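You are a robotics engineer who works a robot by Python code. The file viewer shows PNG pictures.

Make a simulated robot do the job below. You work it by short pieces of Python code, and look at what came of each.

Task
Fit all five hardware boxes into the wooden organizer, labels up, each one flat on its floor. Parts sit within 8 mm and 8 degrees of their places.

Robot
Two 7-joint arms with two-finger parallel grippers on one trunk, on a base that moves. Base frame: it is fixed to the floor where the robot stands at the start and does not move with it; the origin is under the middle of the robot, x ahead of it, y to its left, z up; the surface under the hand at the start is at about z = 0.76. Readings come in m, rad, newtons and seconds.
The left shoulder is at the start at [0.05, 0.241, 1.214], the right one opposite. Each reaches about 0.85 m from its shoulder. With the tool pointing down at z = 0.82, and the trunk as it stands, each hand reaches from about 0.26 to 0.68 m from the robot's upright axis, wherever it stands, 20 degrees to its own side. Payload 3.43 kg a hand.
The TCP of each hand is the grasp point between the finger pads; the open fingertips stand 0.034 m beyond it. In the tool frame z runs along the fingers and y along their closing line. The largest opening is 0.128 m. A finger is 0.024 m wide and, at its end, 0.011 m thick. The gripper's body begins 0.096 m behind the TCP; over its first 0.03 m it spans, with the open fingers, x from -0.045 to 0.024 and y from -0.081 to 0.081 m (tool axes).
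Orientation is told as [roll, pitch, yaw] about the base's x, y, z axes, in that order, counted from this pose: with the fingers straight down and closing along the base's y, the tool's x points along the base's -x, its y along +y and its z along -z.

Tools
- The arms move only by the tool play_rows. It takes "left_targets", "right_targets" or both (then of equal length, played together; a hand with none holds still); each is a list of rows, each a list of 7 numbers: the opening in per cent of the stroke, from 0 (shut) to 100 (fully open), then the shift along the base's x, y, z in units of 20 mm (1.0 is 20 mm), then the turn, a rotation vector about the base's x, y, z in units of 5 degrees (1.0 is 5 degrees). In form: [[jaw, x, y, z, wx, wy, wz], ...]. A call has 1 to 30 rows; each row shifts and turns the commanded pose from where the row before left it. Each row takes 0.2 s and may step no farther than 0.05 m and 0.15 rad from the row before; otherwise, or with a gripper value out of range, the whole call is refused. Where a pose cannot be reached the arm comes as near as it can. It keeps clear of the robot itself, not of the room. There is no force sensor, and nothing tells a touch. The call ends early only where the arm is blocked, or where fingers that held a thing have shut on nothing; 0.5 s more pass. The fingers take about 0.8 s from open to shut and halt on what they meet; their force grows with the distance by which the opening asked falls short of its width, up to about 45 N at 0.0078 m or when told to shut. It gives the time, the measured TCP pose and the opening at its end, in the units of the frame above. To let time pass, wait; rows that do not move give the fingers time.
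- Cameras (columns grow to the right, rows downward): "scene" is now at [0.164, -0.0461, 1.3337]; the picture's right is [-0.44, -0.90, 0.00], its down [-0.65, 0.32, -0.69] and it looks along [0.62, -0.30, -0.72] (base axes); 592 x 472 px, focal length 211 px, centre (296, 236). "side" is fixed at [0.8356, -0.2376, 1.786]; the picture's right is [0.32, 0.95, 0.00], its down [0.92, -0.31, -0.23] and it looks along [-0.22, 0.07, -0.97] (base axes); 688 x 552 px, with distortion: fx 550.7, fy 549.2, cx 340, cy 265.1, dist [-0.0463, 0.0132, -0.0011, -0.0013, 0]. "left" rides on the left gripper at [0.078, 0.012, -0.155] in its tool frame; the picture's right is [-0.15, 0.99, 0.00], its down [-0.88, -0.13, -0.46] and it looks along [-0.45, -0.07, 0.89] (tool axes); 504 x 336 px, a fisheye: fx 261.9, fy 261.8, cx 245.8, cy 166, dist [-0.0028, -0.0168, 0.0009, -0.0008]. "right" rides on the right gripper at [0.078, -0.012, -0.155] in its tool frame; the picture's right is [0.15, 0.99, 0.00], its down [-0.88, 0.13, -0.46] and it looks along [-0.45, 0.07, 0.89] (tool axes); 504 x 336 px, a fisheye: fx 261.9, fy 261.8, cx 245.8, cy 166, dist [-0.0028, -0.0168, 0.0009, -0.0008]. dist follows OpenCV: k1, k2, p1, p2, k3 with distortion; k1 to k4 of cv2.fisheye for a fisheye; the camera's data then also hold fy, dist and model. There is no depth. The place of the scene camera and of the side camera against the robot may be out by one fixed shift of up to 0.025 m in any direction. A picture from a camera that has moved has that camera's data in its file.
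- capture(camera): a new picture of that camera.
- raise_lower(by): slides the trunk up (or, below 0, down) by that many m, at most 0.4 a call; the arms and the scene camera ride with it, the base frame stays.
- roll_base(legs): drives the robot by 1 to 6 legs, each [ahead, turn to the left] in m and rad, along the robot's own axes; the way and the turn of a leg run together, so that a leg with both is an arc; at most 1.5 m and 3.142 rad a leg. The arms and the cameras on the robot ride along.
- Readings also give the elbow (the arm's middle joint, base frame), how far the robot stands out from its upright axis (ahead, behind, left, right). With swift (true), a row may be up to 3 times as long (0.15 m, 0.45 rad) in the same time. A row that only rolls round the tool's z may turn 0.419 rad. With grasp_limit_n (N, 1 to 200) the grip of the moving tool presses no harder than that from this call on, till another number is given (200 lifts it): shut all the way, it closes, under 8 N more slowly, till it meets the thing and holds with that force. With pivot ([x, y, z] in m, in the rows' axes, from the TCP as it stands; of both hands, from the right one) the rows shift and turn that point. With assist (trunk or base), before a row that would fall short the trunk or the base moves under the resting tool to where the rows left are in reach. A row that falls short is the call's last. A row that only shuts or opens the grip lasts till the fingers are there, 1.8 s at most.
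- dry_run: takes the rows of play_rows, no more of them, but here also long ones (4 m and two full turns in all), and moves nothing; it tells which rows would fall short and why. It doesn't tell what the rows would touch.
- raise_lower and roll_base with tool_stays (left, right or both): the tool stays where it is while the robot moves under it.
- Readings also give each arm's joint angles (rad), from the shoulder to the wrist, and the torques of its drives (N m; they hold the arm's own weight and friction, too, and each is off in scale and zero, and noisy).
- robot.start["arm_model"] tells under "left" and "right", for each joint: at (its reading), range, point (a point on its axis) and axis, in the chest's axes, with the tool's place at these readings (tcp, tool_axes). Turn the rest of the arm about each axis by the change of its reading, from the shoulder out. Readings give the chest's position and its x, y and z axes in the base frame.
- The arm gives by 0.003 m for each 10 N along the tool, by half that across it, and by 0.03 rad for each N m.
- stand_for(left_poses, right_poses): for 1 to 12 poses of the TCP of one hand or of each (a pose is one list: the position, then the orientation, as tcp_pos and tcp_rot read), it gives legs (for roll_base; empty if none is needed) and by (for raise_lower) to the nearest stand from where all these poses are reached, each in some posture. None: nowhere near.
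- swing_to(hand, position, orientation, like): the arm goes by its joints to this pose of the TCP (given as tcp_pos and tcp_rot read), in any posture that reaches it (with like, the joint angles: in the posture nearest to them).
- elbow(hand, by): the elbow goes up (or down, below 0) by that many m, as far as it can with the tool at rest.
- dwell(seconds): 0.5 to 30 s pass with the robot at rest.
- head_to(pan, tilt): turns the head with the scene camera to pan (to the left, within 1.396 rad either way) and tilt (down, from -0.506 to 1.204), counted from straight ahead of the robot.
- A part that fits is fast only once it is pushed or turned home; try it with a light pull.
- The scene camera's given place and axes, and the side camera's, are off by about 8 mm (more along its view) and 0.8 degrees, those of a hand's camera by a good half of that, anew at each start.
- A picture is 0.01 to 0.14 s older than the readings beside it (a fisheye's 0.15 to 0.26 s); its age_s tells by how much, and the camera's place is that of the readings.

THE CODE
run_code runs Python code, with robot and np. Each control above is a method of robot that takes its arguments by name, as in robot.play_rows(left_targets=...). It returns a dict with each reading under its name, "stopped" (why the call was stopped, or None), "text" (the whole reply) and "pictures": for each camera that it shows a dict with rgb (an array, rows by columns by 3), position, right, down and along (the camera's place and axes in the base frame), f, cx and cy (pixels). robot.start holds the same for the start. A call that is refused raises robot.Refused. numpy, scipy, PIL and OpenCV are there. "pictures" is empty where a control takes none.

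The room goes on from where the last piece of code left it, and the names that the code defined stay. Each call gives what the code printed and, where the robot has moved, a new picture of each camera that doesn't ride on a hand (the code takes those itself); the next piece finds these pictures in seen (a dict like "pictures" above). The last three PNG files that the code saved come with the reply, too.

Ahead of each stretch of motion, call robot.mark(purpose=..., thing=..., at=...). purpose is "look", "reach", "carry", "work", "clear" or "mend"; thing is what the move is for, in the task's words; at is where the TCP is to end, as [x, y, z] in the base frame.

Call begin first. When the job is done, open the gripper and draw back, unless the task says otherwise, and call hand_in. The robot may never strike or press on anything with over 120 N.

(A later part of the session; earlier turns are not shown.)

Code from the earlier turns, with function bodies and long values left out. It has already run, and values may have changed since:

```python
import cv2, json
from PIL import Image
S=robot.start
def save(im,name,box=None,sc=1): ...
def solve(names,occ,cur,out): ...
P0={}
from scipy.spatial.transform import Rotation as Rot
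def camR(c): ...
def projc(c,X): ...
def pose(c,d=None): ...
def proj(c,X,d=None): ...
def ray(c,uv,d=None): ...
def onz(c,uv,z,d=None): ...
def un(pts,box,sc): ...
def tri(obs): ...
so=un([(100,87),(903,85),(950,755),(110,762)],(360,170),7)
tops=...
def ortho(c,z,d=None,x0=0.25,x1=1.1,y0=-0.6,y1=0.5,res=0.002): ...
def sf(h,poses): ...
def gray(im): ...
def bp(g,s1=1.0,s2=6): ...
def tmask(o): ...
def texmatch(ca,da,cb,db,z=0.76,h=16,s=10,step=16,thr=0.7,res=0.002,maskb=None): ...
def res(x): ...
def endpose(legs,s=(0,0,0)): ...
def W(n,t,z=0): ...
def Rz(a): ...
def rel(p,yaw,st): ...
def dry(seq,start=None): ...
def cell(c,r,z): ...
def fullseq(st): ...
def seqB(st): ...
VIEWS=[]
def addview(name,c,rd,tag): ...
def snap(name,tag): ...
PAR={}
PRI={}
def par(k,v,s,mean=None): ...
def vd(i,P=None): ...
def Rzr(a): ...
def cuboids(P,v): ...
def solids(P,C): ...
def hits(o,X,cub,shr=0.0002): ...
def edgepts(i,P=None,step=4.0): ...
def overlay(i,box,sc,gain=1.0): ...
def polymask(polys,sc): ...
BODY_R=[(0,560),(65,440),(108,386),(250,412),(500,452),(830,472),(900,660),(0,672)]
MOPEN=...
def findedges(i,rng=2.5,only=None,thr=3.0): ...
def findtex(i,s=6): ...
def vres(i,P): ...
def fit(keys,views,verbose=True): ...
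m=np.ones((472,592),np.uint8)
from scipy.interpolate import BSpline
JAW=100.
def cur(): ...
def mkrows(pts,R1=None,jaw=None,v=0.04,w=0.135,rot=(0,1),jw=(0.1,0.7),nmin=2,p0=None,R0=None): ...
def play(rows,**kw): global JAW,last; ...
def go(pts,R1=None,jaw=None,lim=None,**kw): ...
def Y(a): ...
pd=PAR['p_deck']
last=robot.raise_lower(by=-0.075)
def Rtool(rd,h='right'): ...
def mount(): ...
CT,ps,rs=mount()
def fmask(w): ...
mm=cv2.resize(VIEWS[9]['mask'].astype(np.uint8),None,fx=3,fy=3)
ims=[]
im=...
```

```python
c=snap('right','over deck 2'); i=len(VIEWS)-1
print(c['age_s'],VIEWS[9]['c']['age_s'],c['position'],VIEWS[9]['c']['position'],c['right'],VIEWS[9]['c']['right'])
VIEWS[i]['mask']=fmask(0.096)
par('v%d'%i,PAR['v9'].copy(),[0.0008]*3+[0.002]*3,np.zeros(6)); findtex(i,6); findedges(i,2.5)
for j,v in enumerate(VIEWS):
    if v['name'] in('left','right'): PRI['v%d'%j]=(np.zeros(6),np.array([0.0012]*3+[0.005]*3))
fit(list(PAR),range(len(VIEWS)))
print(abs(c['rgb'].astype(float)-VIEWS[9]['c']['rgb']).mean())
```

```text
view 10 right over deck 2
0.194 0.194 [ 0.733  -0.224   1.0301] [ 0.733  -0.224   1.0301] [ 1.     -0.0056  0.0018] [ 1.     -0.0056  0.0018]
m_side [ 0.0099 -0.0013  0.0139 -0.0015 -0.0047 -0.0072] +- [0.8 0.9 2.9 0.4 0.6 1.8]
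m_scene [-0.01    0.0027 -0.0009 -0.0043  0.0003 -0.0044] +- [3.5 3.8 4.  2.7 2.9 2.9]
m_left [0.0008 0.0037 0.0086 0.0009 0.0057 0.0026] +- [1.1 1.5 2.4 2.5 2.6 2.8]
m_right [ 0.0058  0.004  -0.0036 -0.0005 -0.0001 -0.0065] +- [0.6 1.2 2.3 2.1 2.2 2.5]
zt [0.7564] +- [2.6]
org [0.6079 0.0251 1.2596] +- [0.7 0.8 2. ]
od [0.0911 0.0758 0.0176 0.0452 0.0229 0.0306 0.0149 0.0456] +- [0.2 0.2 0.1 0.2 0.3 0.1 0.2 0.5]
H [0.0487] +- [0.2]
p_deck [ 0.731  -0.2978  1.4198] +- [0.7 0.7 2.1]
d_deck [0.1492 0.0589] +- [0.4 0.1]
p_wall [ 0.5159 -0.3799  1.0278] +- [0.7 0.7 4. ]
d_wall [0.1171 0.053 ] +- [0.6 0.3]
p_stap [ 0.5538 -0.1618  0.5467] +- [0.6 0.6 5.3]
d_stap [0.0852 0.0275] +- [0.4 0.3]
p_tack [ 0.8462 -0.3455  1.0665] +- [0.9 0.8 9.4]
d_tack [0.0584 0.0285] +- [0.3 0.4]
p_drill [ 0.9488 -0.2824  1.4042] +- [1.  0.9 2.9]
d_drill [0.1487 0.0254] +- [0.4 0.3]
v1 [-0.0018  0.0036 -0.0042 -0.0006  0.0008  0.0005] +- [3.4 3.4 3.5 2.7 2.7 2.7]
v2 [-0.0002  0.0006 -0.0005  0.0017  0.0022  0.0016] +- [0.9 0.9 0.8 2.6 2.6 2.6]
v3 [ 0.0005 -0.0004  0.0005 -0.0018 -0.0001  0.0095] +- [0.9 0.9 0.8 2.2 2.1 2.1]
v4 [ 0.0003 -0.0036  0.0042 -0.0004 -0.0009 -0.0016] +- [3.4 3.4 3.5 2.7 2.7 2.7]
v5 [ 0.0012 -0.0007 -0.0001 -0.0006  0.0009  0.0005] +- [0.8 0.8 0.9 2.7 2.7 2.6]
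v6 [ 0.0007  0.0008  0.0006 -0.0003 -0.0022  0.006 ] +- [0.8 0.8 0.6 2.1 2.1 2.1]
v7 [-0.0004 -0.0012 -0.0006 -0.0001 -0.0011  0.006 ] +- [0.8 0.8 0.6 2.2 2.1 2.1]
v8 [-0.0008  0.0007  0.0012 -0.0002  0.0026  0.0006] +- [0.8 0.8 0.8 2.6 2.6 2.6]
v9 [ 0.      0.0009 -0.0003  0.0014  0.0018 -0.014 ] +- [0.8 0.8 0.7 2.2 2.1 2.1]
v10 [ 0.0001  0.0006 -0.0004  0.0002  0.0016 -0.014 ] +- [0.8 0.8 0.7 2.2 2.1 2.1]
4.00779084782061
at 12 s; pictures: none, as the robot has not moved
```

```python
last=robot.dwell(seconds=0.5); print(last['right_tcp_pos'],last['right_tcp_rot'],last['right_joint angles'])
def newview(name,tag,state=None,w=None,tex=True,init=None):
    c=snap(name,tag); i=len(VIEWS)-1; v=VIEWS[i]; v['state']=dict(state or {})
    if name=='right': v['mask']=fmask(last['right_width'] if w is None else w)
    elif name=='left': v['mask']=MOPEN['left']
    if name!='side': par('v%d'%i,np.zeros(6) if init is None else init.copy(),[0.0012]*3+[0.004,0.004,0.008] if name!='scene' else 0.005,np.zeros(6))
    if tex and name!='side': findtex(i,8); print('tex',len(v['tex'])); fit(['v%d'%i],[i],False)
    return i
i=newview('right','over deck 3'); findedges(i,2); fit(['v%d'%i],[i]); print(VIEWS[i]['c']['right'])
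def fk(rd,h='right'):
    A=S['arm_model'][h]; R=np.eye(3); t=np.zeros(3)
    for q,a,p,ax in zip(rd[h+'_joint angles'],A['at'],A['point'],A['axis']):
        ax=np.array(ax)/np.linalg.norm(ax); Rj=Rot.from_rotvec(ax*(q-a)).as_matrix(); t=t+R@(p-Rj@p); R=R@Rj
    Rc=np.array(rd['chest axes']).T
    return Rc@(R@A['tcp']+t)+rd['chest position'],Rot.from_matrix(Rc@R@np.array(A['tool_axes']).T@np.diag([-1,1,-1])).as_euler('xyz')
for v in VIEWS:
    if v['name']=='right': print(*fk(v['rd']),v['rd']['right_tcp_pos'],v['rd']['right_tcp_rot'])
```

```text
[0.7321, -0.3018, 0.8754] [0.002, 0.001, -1.72] [-0.717, 1.114, 0.942, 1.894, -1.85, 1.829, -0.716]
view 11 right over deck 3
tex 50
v11 [ 0.      0.0004  0.0013  0.0016 -0.0003  0.0098] +- [0.1 0.2 0.1 0.8 0.3 0.2]
[ 1.     -0.0029  0.0021]
[ 0.3555 -0.3644  1.1076] [ 0.0001 -0.0015 -0.001 ] [0.3551, -0.3636, 1.1069] [0.0, 0.001, -0.003]
[ 0.6564 -0.1     1.1068] [-0.0004 -0.001   0.7604] [0.6563, -0.0985, 1.1074] [0.001, -0.001, 0.76]
[ 0.657  -0.0995  1.0332] [-0.     -0.0019  0.7604] [0.6554, -0.0986, 1.0317] [0.001, -0.003, 0.76]
[ 0.7325 -0.3033  0.8757] [ 0.0027  0.0005 -1.7225] [0.7321, -0.302, 0.8752] [0.0, 0.0, -1.722]
[ 0.7325 -0.3033  0.8757] [ 0.0027  0.0005 -1.7225] [0.7321, -0.302, 0.8752] [0.0, 0.0, -1.722]
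[ 0.7322 -0.3027  0.8759] [ 0.0034  0.0005 -1.7186] [0.7321, -0.3018, 0.8754] [0.002, 0.001, -1.72]
at 13 s; pictures: scene, side
```

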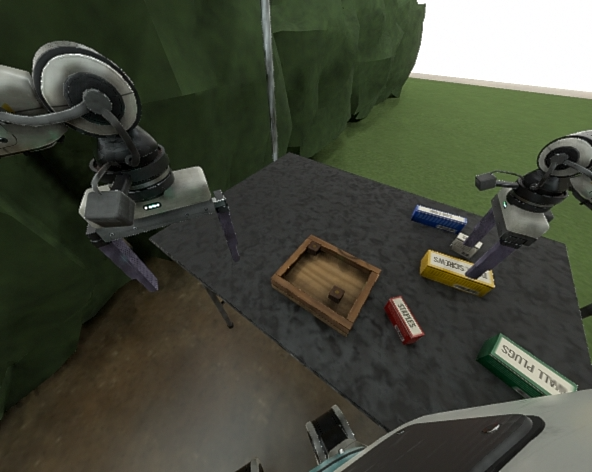

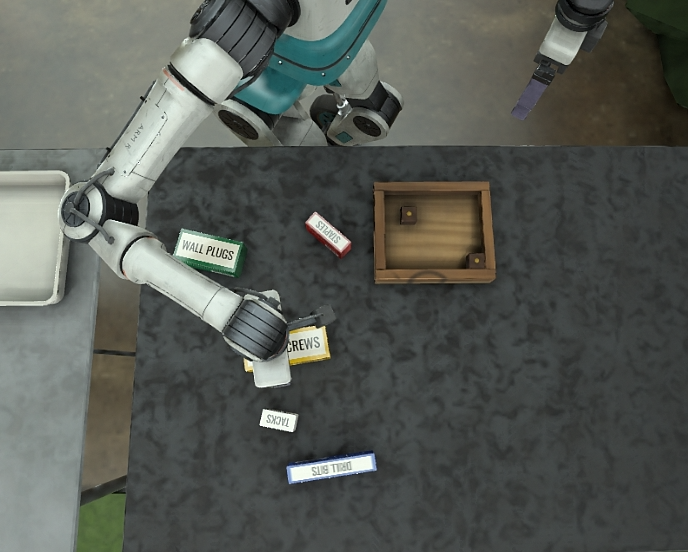

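```python
TIP=[];TUV=[]
for w,s,b,pp in [(0.128,-1,(131,115),[(303,30),(303,295)]),(0.128,1,(285,136),[(345,38),(276,275)]),(0.096,-1,(149,117),[(313,25),(310,290)]),(0.096,1,(267,133),[(336,30),(283,285)])]:
    for x,q in zip((0.0117,-0.0117),pp): TIP.append((x,s*w/2,0.034)); TUV.append(un(q,b,10))
TIP=np.array(TIP);TUV=np.array(TUV)
vres0=vres
def vres(i,P):
    r=vres0(i,P)
    if i==3: r=np.r_[r,((proj(CT,TIP,P['m_right'])-TUV)/0.7).ravel()]
    return r
USE=[0,1,2,3,4,5,6,7,8,11]
for j in USE:
    if VIEWS[j]['name'] in('left','right'): PRI['v%d'%j]=(np.zeros(6),np.array([0.0008]*3+[0.002]*3))
PRI['m_right']=(np.zeros(6),np.array([0.005]*3+[0.006]*3)); PRI['m_left']=PRI['m_right']
PAR['d_wall'][:]=[0.1185,0.0585]; PAR['d_drill'][1]=0.0285; PAR['d_stap'][:]=[0.0885,0.0285]
CT,ps,rs=mount()
for it,rg in enumerate([1.5,1.25,1.25]):
    for i in USE: findedges(i,rg)
    fit([k for k in PAR if k not in('v9','v10')],USE,it==2)
print(proj(CT,TIP,PAR['m_right'])-TUV)
Image.fromarray(overlay(11,(0,0,504,230),3,1.3)).save('a.png');Image.fromarray(overlay(7,(0,0,400,200),4,1.3)).save('b.png')
```

```text
m_side [ 0.0101 -0.0012  0.0142 -0.0013 -0.0048 -0.0076] +- [0.7 0.6 1.3 0.4 0.5 1.4]
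m_scene [-0.0098  0.0024 -0.0007 -0.0043 -0.0001 -0.0047] +- [3.4 3.4 3.6 2.7 2.8 2.8]
m_left [0.0005 0.004  0.0084 0.0012 0.0077 0.0032] +- [0.8 0.8 1.  1.3 1.4 1.7]
m_right [ 0.0056  0.004  -0.0033 -0.0003 -0.001   0.001 ] +- [0.3 0.3 0.7 1.  1.1 1.5]
zt [0.7569] +- [1.]
org [0.608  0.025  1.2599] +- [0.5 0.6 1.6]
od [0.091  0.0758 0.0176 0.0452 0.023  0.0305 0.0149 0.0456] +- [0.2 0.1 0.1 0.2 0.3 0.1 0.2 0.5]
H [0.0487] +- [0.2]
p_deck [ 0.7311 -0.2977  1.4199] +- [0.6 0.5 1.8]
d_deck [0.1492 0.0589] +- [0.3 0.1]
p_wall [ 0.5162 -0.3799  1.0291] +- [0.6 0.6 4.1]
d_wall [0.1169 0.0531] +- [0.6 0.3]
p_stap [ 0.5537 -0.1618  0.5414] +- [0.5 0.5 5.2]
d_stap [0.0856 0.0276] +- [0.4 0.3]
p_tack [ 0.8463 -0.3453  1.0632] +- [ 0.7  0.7 10.3]
d_tack [0.0584 0.0283] +- [0.4 0.4]
p_drill [ 0.9488 -0.2821  1.4063] +- [0.8 0.7 2.9]
d_drill [0.1486 0.0258] +- [0.4 0.3]
v1 [-0.0019  0.0034 -0.0041 -0.0006  0.0009  0.0004] +- [3.4 3.4 3.5 2.7 2.7 2.7]
v2 [-0.0002  0.0004 -0.0004  0.0011  0.0005  0.0006] +- [0.6 0.6 0.6 1.3 1.2 1.2]
v3 [ 0.0006  0.0002  0.0003 -0.0017  0.0011  0.0016] +- [0.6 0.6 0.5 1.2 1.  1. ]
v4 [ 0.0004 -0.0035  0.0041 -0.0004 -0.0008 -0.0016] +- [3.4 3.4 3.5 2.7 2.7 2.7]
v5 [ 0.001  -0.0008 -0.0003 -0.0007 -0.0006  0.    ] +- [0.6 0.6 0.6 1.3 1.3 1.3]
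v6 [ 0.0007  0.0009  0.0002 -0.0004 -0.0009 -0.0019] +- [0.5 0.5 0.4 1.1 1.  1. ]
v7 [-0.0003 -0.0009 -0.001   0.      0.0001 -0.0018] +- [0.5 0.5 0.4 1.1 1.  1. ]
v8 [-0.0008  0.0005  0.0009 -0.0003  0.0009 -0.0003] +- [0.6 0.6 0.6 1.3 1.3 1.2]
v11 [0.0002 0.0005 0.0005 0.0015 0.0011 0.0019] +- [0.6 0.6 0.5 1.2 1.  1. ]
[[ 0.2351 -0.6259]
 [-0.3437 -0.207 ]
 [-0.1127 -1.0024]
 [-0.1505  0.7477]
 [ 0.4732 -0.0404]
 [-0.585   0.5838]
 [ 0.1869 -0.2357]
 [-0.8276  0.2433]]
at 13 s; pictures: a.png, b.png
```

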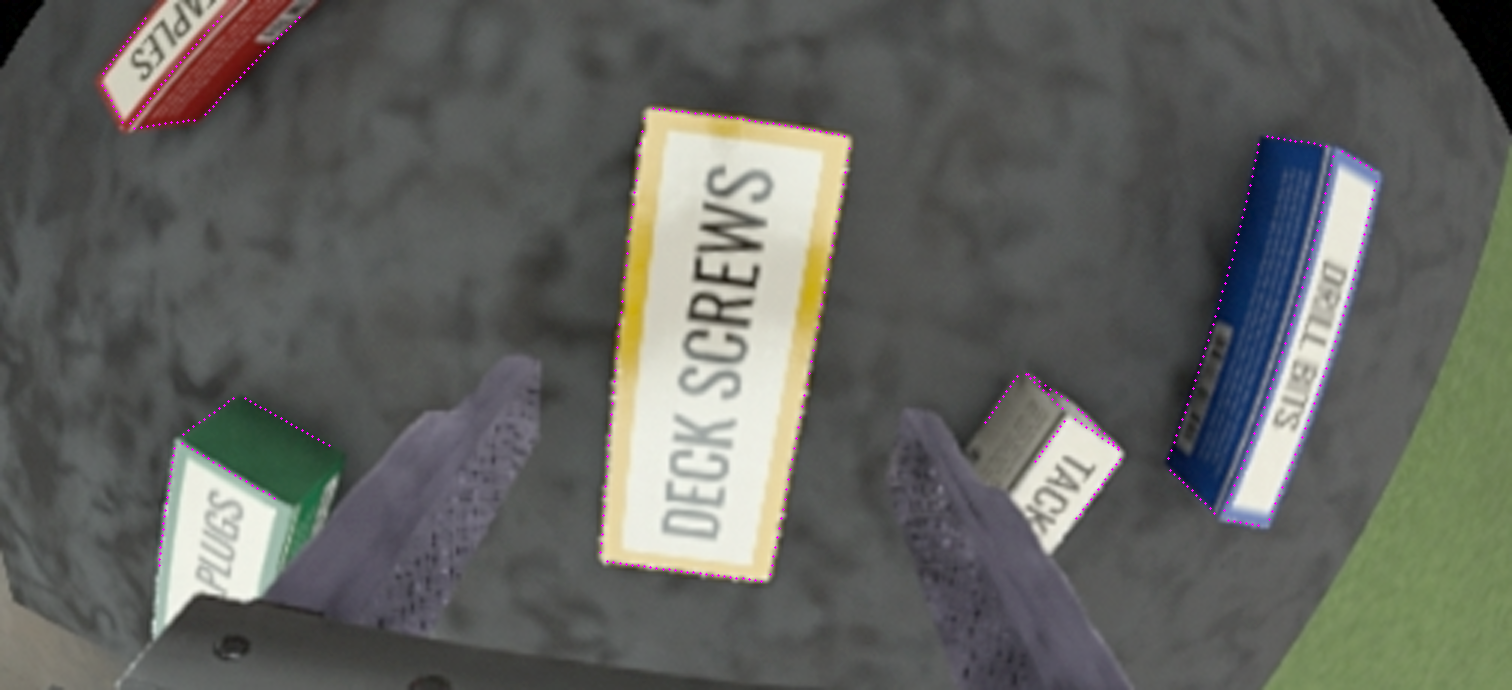

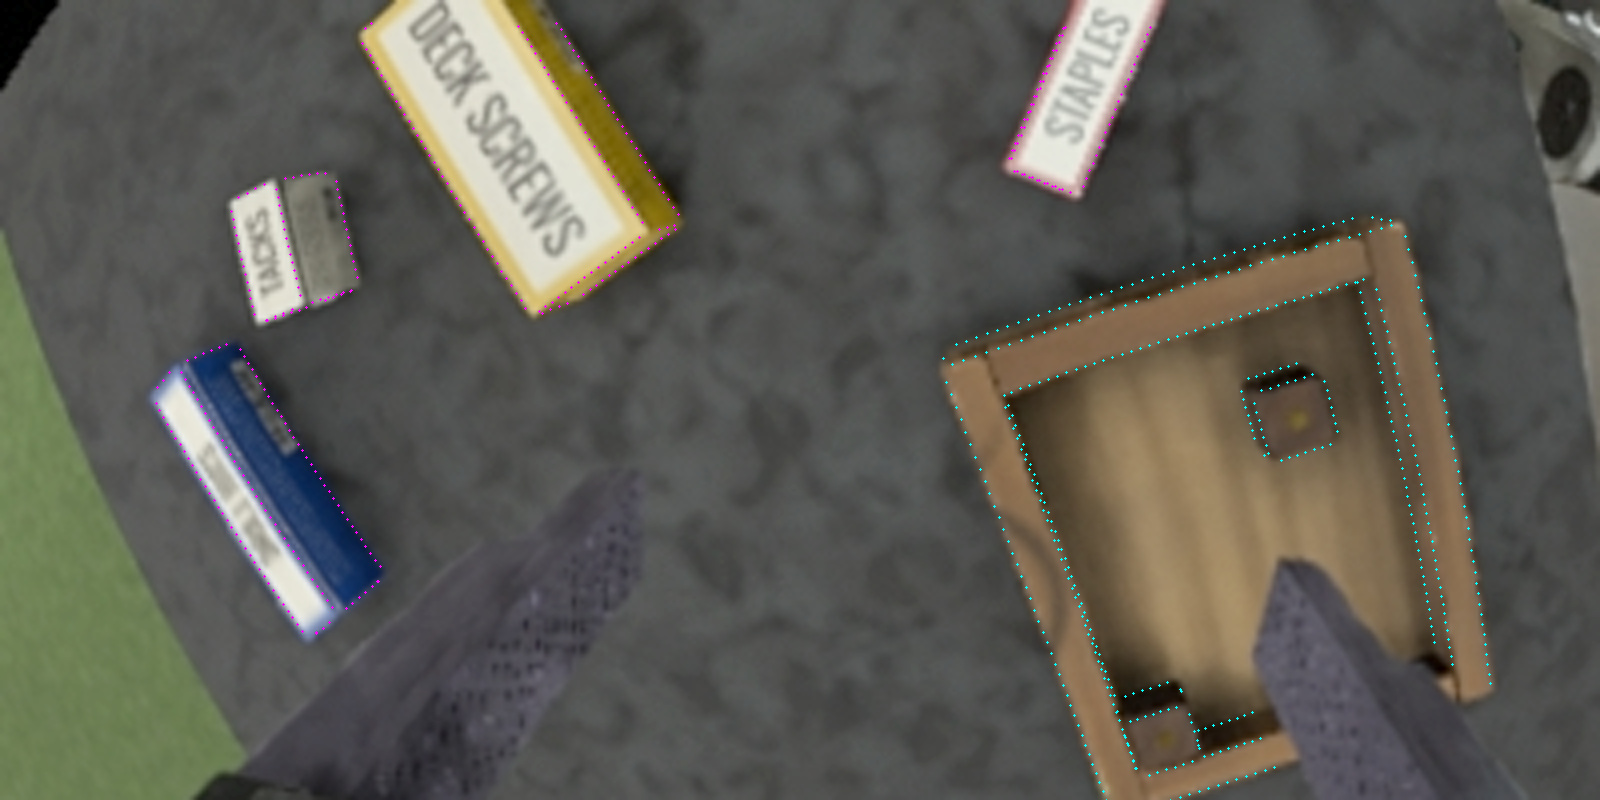

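```python
def vistcp(i):
    R,p=pose(VIEWS[i]['c'],vd(i)); Rm,pm=pose(CT,PAR['m_right']); Rt=R@Rm.T
    return p-Rt@pm,Rot.from_matrix(Rt@np.diag([-1,1,-1]))
def still(n=2): return [[float(JAW),0,0,0,0,0,0]]*n
p0,R0=vistcp(11); print(p0,R0.as_euler('xyz'))
pd=PAR['p_deck']; tgt=[pd[0],pd[1],0.815]
robot.mark(purpose='reach',thing='deck screws box',at=list(map(float,tgt)))
rows=mkrows([tgt],Y(pd[2]-np.pi),62,v=0.022,p0=p0,R0=R0,jw=(0.3,1))+[[0,0,0,0,0,0,0]]
play(rows,grasp_limit_n=35)
c=robot.capture(camera='right')['pictures']['right']; save(c['rgb'],'a.png',None,3)
```

```text
[ 0.7331 -0.3027  0.8748] [ 0.0034  0.0018 -1.7214]
4 rows; stopped: None t 14.6 
 pos [0.7296, -0.2974, 0.8151] rot [-0.006, 0.002, -1.72] -98.55 w 0.0575 
 q [-0.749, 1.098, 0.785, 1.859, -1.897, 1.648, -0.714] tau [2.58, 8.61, 5.83, 1.88, 0.09, -0.01, 0.0] 
 elbow [0.4894, -0.476, 1.0326] chest [0.1493, -0.0819, 1.1393]
at 15 s; pictures: scene, side, a.png
```

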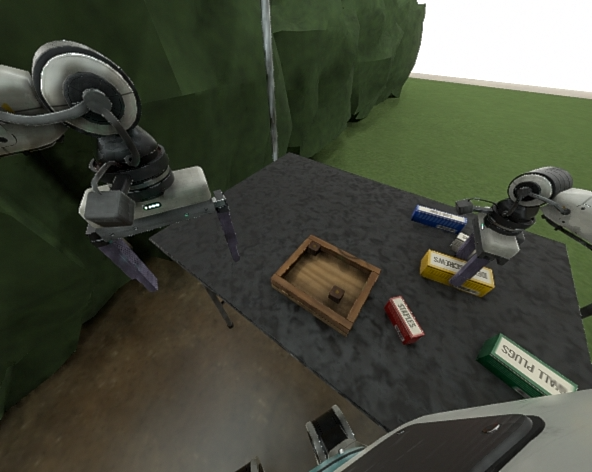

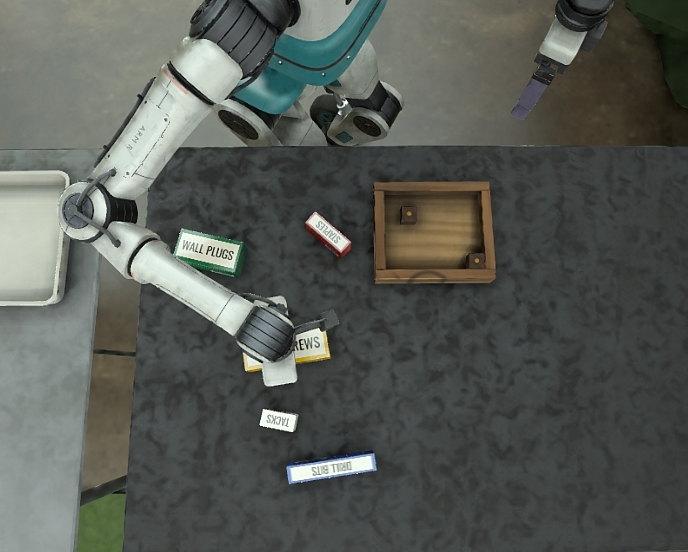

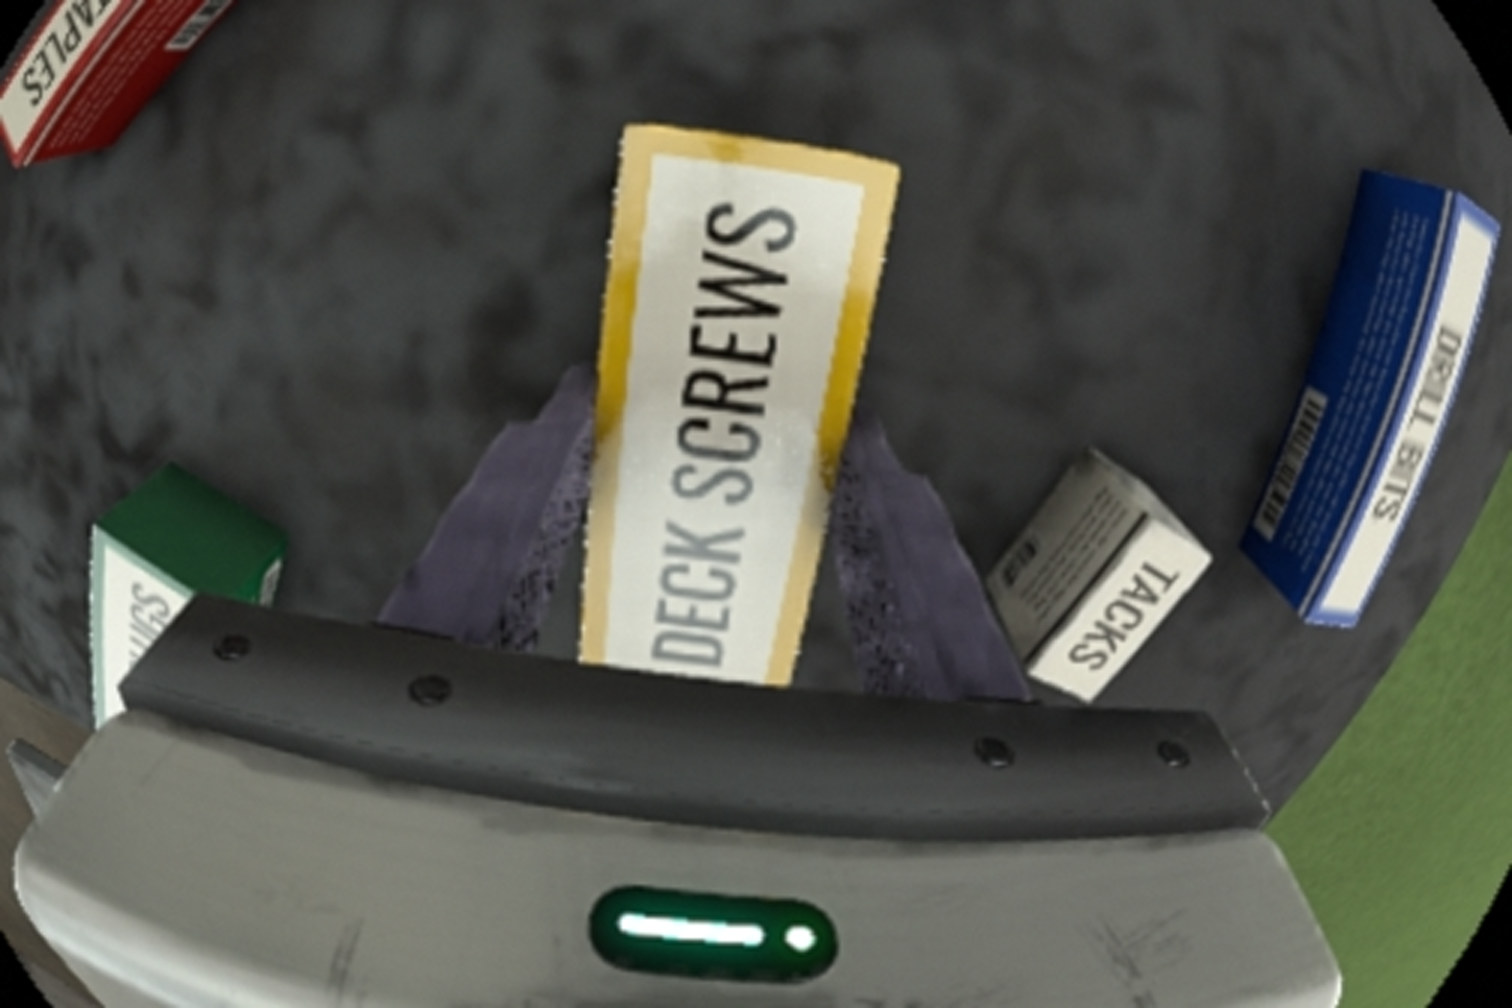

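```python
STATE={}
HELD={}
def graspview(k):
    par('p_g'+k,PAR['p_'+k].copy(),[0.005,0.005,0.03]); st=dict(STATE); st[k]='p_g'+k
    i=newview('right','grip '+k,st)
    for rg in(4,2.5,1.5): findedges(i,rg); fit(['v%d'%i,'p_g'+k],[i],rg<2)
    p,R=vistcp(i); c,Rb,h=cuboids(PAR,VIEWS[i])[k]; HELD[k]=(R.inv().apply(c-p),R.inv()*Rot.from_matrix(Rb)); print('tcp',p,R.as_euler('xyz'),'in hand',HELD[k][0],HELD[k][1].as_euler('xyz')); USE.append(i); return i
def slot(c,r,du=0,dv=0):
    og=PAR[ORG]; return np.array([og[0],og[1],PAR['zt'][0]+PAR['od'][4]+PAR['H'][0]/2])+Rzr(og[2])@[(c-2.5)*0.03+du,-((r-2)*0.03+dv),0]
ORG='org'
def tcpfor(k,c,yaw):
    R=Y(yaw)*HELD[k][1].inv(); return c-R.apply(HELD[k][0]),R
ig=graspview('deck')
pt,Rt=tcpfor('deck',slot(3,2.5),PAR['org'][2]); print(pt,Rt.as_euler('xyz'))
p0,R0=vistcp(ig)
robot.mark(purpose='carry',thing='deck screws box',at=list(map(float,pt)))
up=np.array([0,0,1.])
if go([p0+0.09*up,pt+0.075*up,pt+0.034*up],Rt,p0=p0,R0=R0,rot=(0.15,0.8),v=0.04):
    last=robot.dwell(seconds=0.5)
def hoverview(k,gain=1.3):
    st=dict(STATE); st[k]=None; i=newview('right','hover '+k,st); v=VIEWS[i]; v['org']=ORG
    p,R=vistcp(i); key='h%d'%i; par(key,np.r_[p+R.apply(HELD[k][0]),(R*HELD[k][1]).as_euler('xyz')],[0.002,0.002,0.001,0.003,0.01,0.01]); v['state'][k]=key
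    Image.fromarray(overlay(i,(60,0,440,250),4,gain)).save('a.png'); print(p,R.as_euler('xyz'),last['right_tcp_pos'],last['right_tcp_rot'],PAR['v%d'%i]); return i
ih=hoverview('deck')
```

```text
view 12 right grip deck
tex 27
v12 [ 0.0021  0.0001  0.0012  0.0008 -0.0007  0.0015] +- [0.2 0.3 0.1 1.3 0.6 0.4]
p_gdeck [ 0.731  -0.2978  1.421 ] +- [0.1 0.2 1.2]
tcp [ 0.7311 -0.2977  0.8141] [-0.0058  0.0055 -1.7203] in hand [ 0.0002  0.0001 -0.0328] [-0.0058  0.0055  3.1413]
[0.6269 0.0347 0.8371] [-0.0058  0.0055 -1.8815]
13 rows; stopped: None t 17.7 
 pos [0.6264, 0.0354, 0.8732] rot [-0.007, -0.001, -1.88] -107.72 w 0.0574 
 q [-0.997, 2.377, 0.728, 1.937, -1.295, 1.052, 0.426] tau [14.49, 1.68, 6.14, -1.69, 0.0, -0.12, 0.04] 
 elbow [0.6391, -0.2264, 1.252] chest [0.1497, -0.0818, 1.1395]
view 13 right hover deck
tex 99
[0.628  0.0365 0.8731] [-0.0064 -0.001  -1.8808] [0.6263, 0.035, 0.873] [-0.007, -0.001, -1.88] [ 0.0013 -0.0009  0.0002 -0.0015 -0.0009  0.0016]
at 18 s; pictures: scene, side, a.png
```

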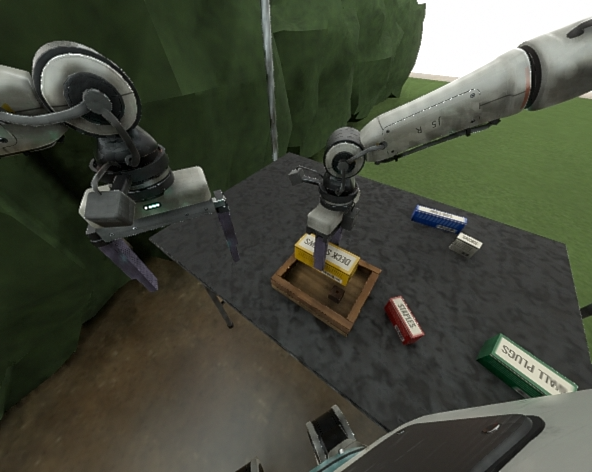

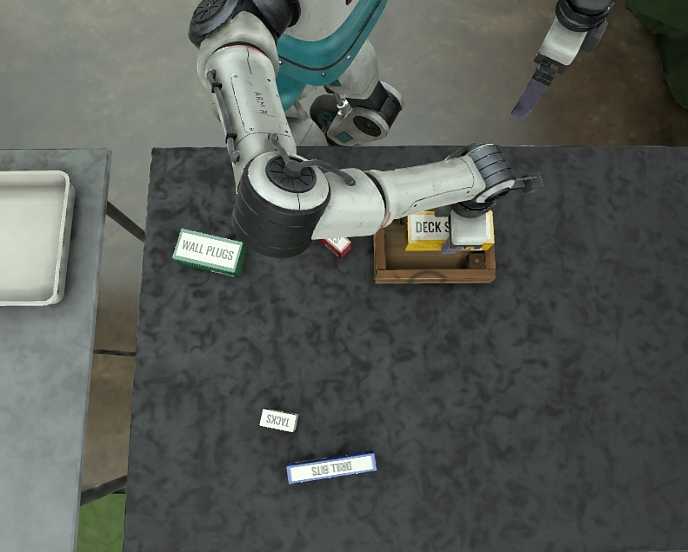

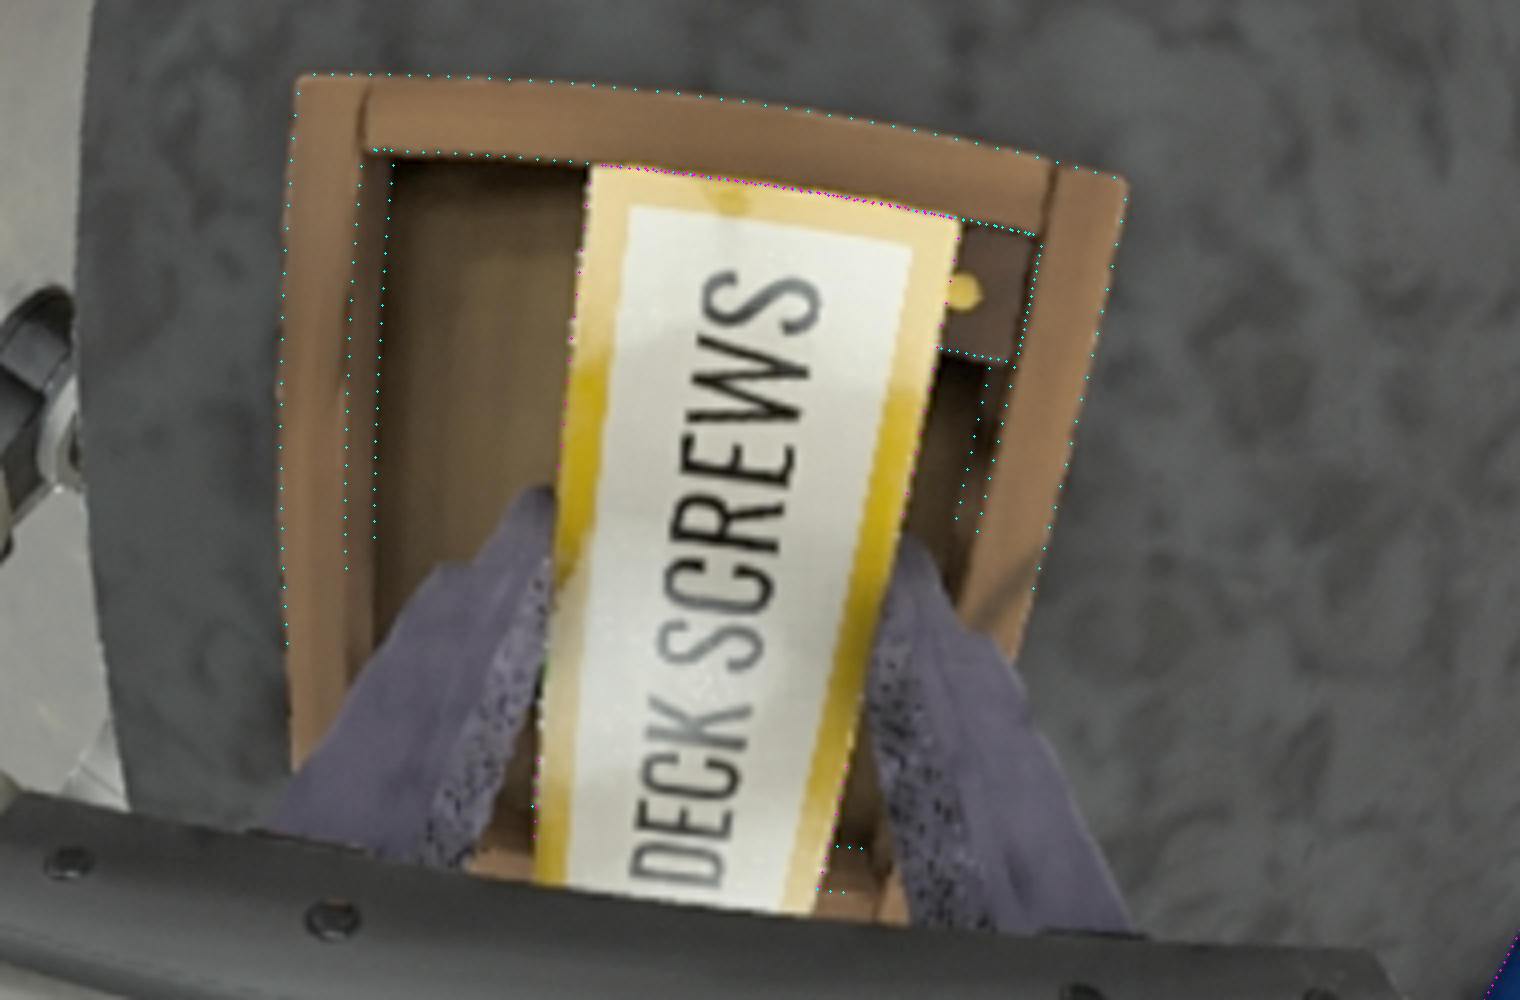

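```python
USE.append(ih)
for rg in (2,1.5): findedges(ih,rg); fit(['v%d'%ih,'h%d'%ih],[ih],False)
il=newview('left','hover deck',VIEWS[ih]['state'],tex=False); PAR['v%d'%il]=PAR['v8']; VIEWS[il]['c']={**VIEWS[8]['c'],'rgb':VIEWS[il]['c']['rgb']}
isd=newview('side','hover deck',VIEWS[ih]['state'])
def keysfor(use): return [k for k in PAR if not(k[0] in 'vh' and k[1:].isdigit()) or int(k[1:]) in use]
fit(keysfor(USE),USE,False)
for k in ['zt','org','od','H','d_deck','m_right','h%d'%ih]: print(k,PAR[k])
def toorg(X,og=None):
    og=PAR[og or ORG]; q=(np.atleast_2d(X)-[og[0],og[1],PAR['zt'][0]])@Rzr(og[2]); return q*[1,-1,1]
print('box in org',toorg(PAR['h%d'%ih][:3]),PAR['h%d'%ih][5]-PAR['org'][2])
def oorg(i,h,ur=(-0.115,0.115),vr=(-0.1,0.1),res=0.0003,gain=1.5,grid=True):
    og=PAR[ORG]; us=np.arange(*ur,res); vs=np.arange(*vr,res); U,V=np.meshgrid(us,vs)
    X=np.stack([U.ravel(),-V.ravel(),np.full(U.size,h)],1)@Rzr(og[2]).T+[og[0],og[1],PAR['zt'][0]]
    uv=proj(VIEWS[i]['c'],X,vd(i)).astype(np.float32); im=cv2.remap(VIEWS[i]['c']['rgb'],uv[:,0].reshape(U.shape),uv[:,1].reshape(U.shape),cv2.INTER_CUBIC)
    im=(255*(im/255.)**(1/gain)).astype(np.uint8)
    if grid:
        for u in np.arange(-3,4)*0.03:
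            j=int(round((u-ur[0])/res))
            if 0<=j<im.shape[1]: im[::4,j]=(0,255,255)
        for v in (np.arange(-3,3)+0.5)*0.03:
            j=int(round((v-vr[0])/res))
            if 0<=j<im.shape[0]: im[j,::4]=(0,255,255)
    return im
ht=PAR['od'][3]
Image.fromarray(np.vstack([np.hstack([oorg(0,ht),oorg(7,ht)]),np.hstack([oorg(2,ht),oorg(ih,ht)])])).save('a.png')
Image.fromarray(np.hstack([overlay(il,(0,0,190,200),4,1.2),overlay(isd,(370,190,510,290),8,1.2)])).save('b.png')
```

```text
view 14 left hover deck
view 15 side hover deck
zt [0.7577]
org [0.6075 0.0248 1.2608]
od [0.0909 0.0757 0.0175 0.0452 0.0231 0.0305 0.0151 0.0455]
H [0.0487]
d_deck [0.1489 0.0588]
m_right [ 0.0057  0.004  -0.0034 -0.0003 -0.0011  0.0009]
h13 [0.6274 0.0361 0.8402 0.0006 0.0053 1.2612]
box in org [[0.0168 0.0155 0.0825]] 0.00044734856505646015
at 18 s; pictures: a.png, b.png
```

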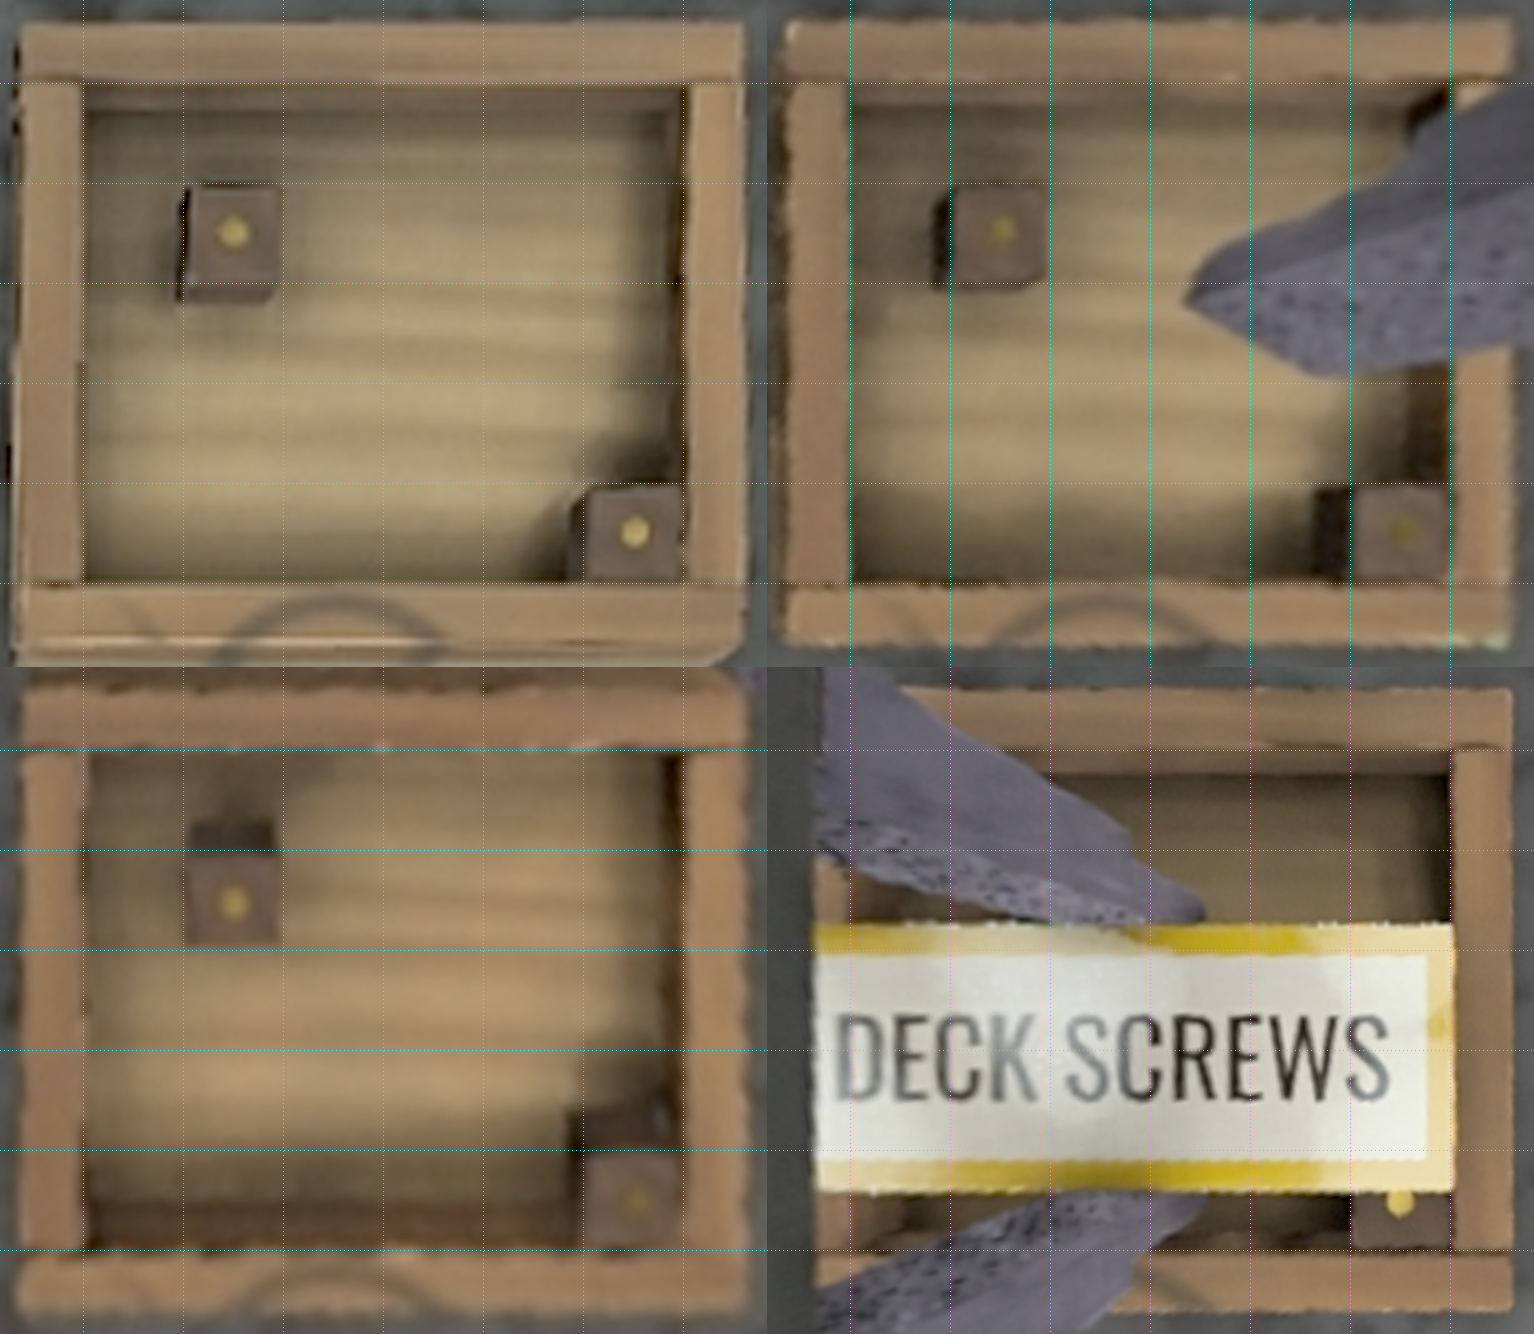

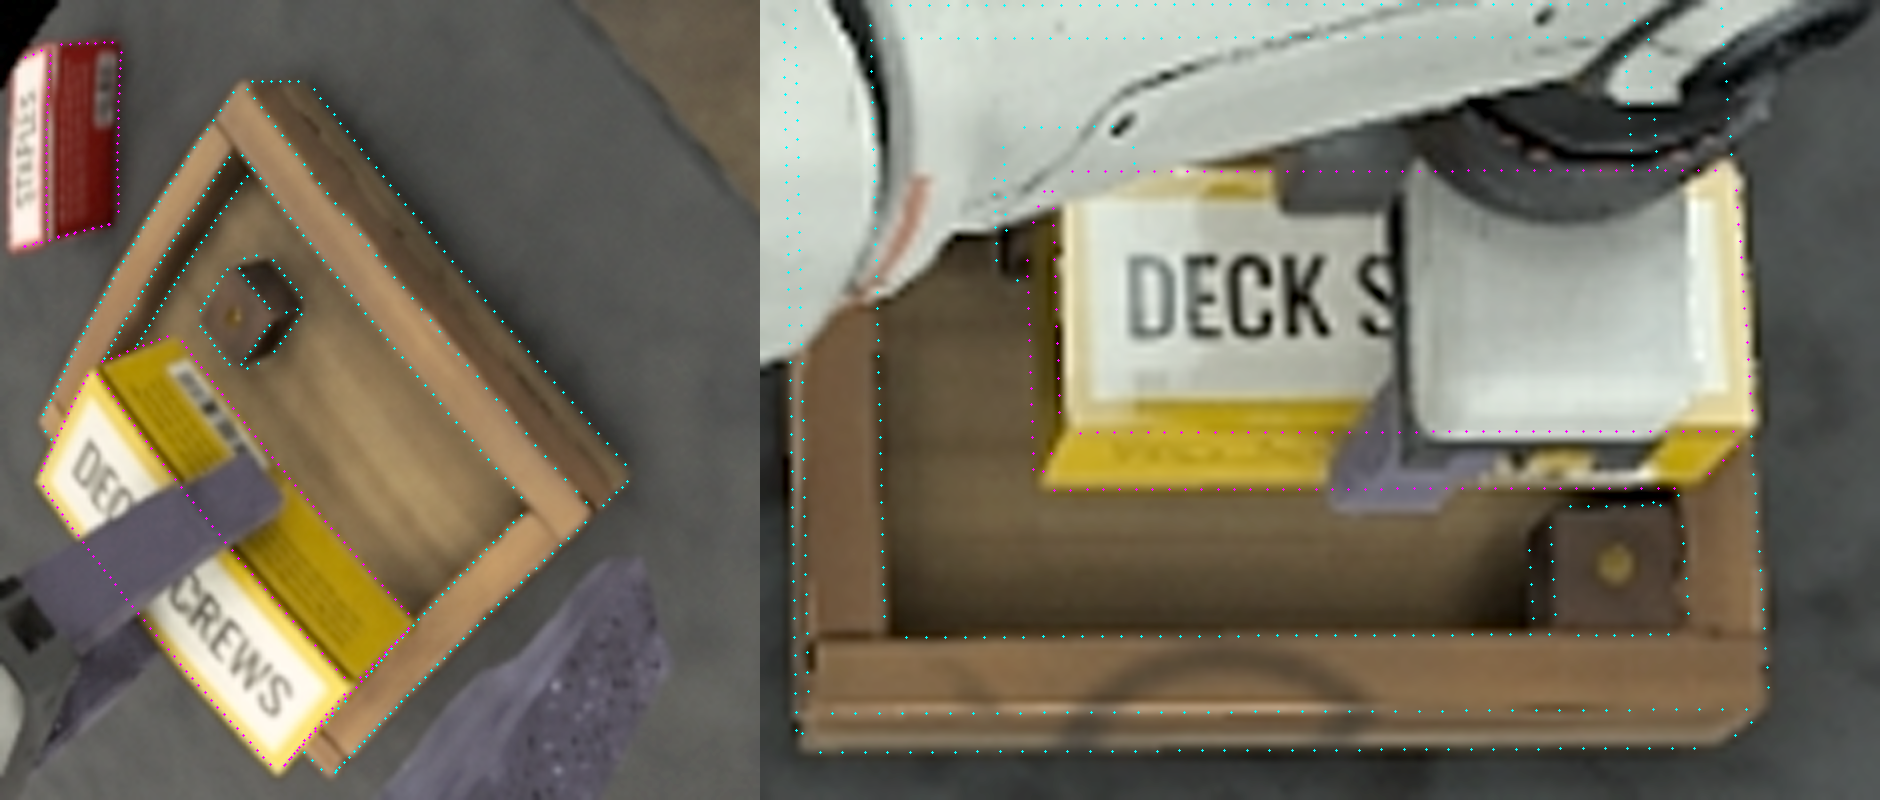

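```python
PAR['od'][5:7]=[0.030,0.014]; PRI['od']=(PAR['od'].copy(),np.array([.01,.01,.01,.01,.01,1e-5,1e-5,.01]))
def boxmove(i,k,c,yaw):
    # TCP pose that puts the held box (as seen in view i) at centre c, level, with this yaw
    p,R=vistcp(i); q=PAR['h%d'%i]; Rb=Rot.from_euler('xyz',q[3:]); dR=Y(yaw)*Rb.inv()
    return p,R,c+dR.apply(p-q[:3]),dR*R
def report(i):
    q=PAR['h%d'%i]; Rb=Rot.from_euler('xyz',q[3:]); print('box in org',toorg(q[:3]),'rpy',(Y(PAR[ORG][2]).inv()*Rb).as_euler('xyz'))
def hv(k,gain=1.3):
    global last
    last=robot.dwell(seconds=0.5); i=hoverview(k,gain); report(i)
    for rg in (2,1.5): findedges(i,rg); fit(['v%d'%i,'h%d'%i],[i],False)
    Image.fromarray(overlay(i,(60,0,440,250),4,gain)).save('a.png'); report(i); return i
def others(i,name='b.png'):
    il=newview('left','aux',VIEWS[i]['state'],tex=False); PAR['v%d'%il]=PAR['v8']; VIEWS[il]['c']={**VIEWS[8]['c'],'rgb':VIEWS[il]['c']['rgb']}
    isd=newview('side','aux',VIEWS[i]['state']); VIEWS[il]['org']=VIEWS[isd]['org']=ORG
    Image.fromarray(np.hstack([overlay(il,(0,0,190,200),4,1.2),overlay(isd,(365,160,510,293),6,1.2)[:798].repeat(1,0)[np.r_[0:798,797,797]]])).save(name); return il,isd
p0,R0,p1,R1=boxmove(ih,'deck',slot(3,2.5,-0.0002,0.0001)+0.0245*up,PAR['org'][2]); print(p1-p0,(R1*R0.inv()).as_rotvec())
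go([p1],R1,p0=p0,R0=R0)
ih=hv('deck'); others(ih)
```

```text
[-0.0011 -0.002  -0.0106] [ 0.0049 -0.0022 -0.0004]
2 rows; stopped: None t 19.0 
 pos [0.6248, 0.035, 0.8616] rot [-0.005, 0.0, -1.881] -107.77 w 0.0574 
 q [-1.016, 2.381, 0.712, 1.944, -1.321, 1.025, 0.442] tau [14.06, 2.32, 6.63, -1.8, -0.07, -0.09, 0.03] 
 elbow [0.6421, -0.2238, 1.2478] chest [0.1497, -0.0818, 1.1395]
view 16 right hover deck
tex 89
[0.6258 0.0344 0.8617] [-0.0056 -0.0013 -1.8804] [0.6247, 0.035, 0.8615] [-0.007, -0.001, -1.879] [ 0.002   0.0004  0.0001 -0.0009  0.0002  0.0013]
box in org [[0.0145 0.0144 0.0711]] rpy [-0.0002  0.0068  0.0002]
box in org [[0.0148 0.0145 0.0712]] rpy [-0.0002  0.0042  0.0005]
view 17 left aux
view 18 side aux
at 19 s; pictures: scene, side, a.png, b.png
```

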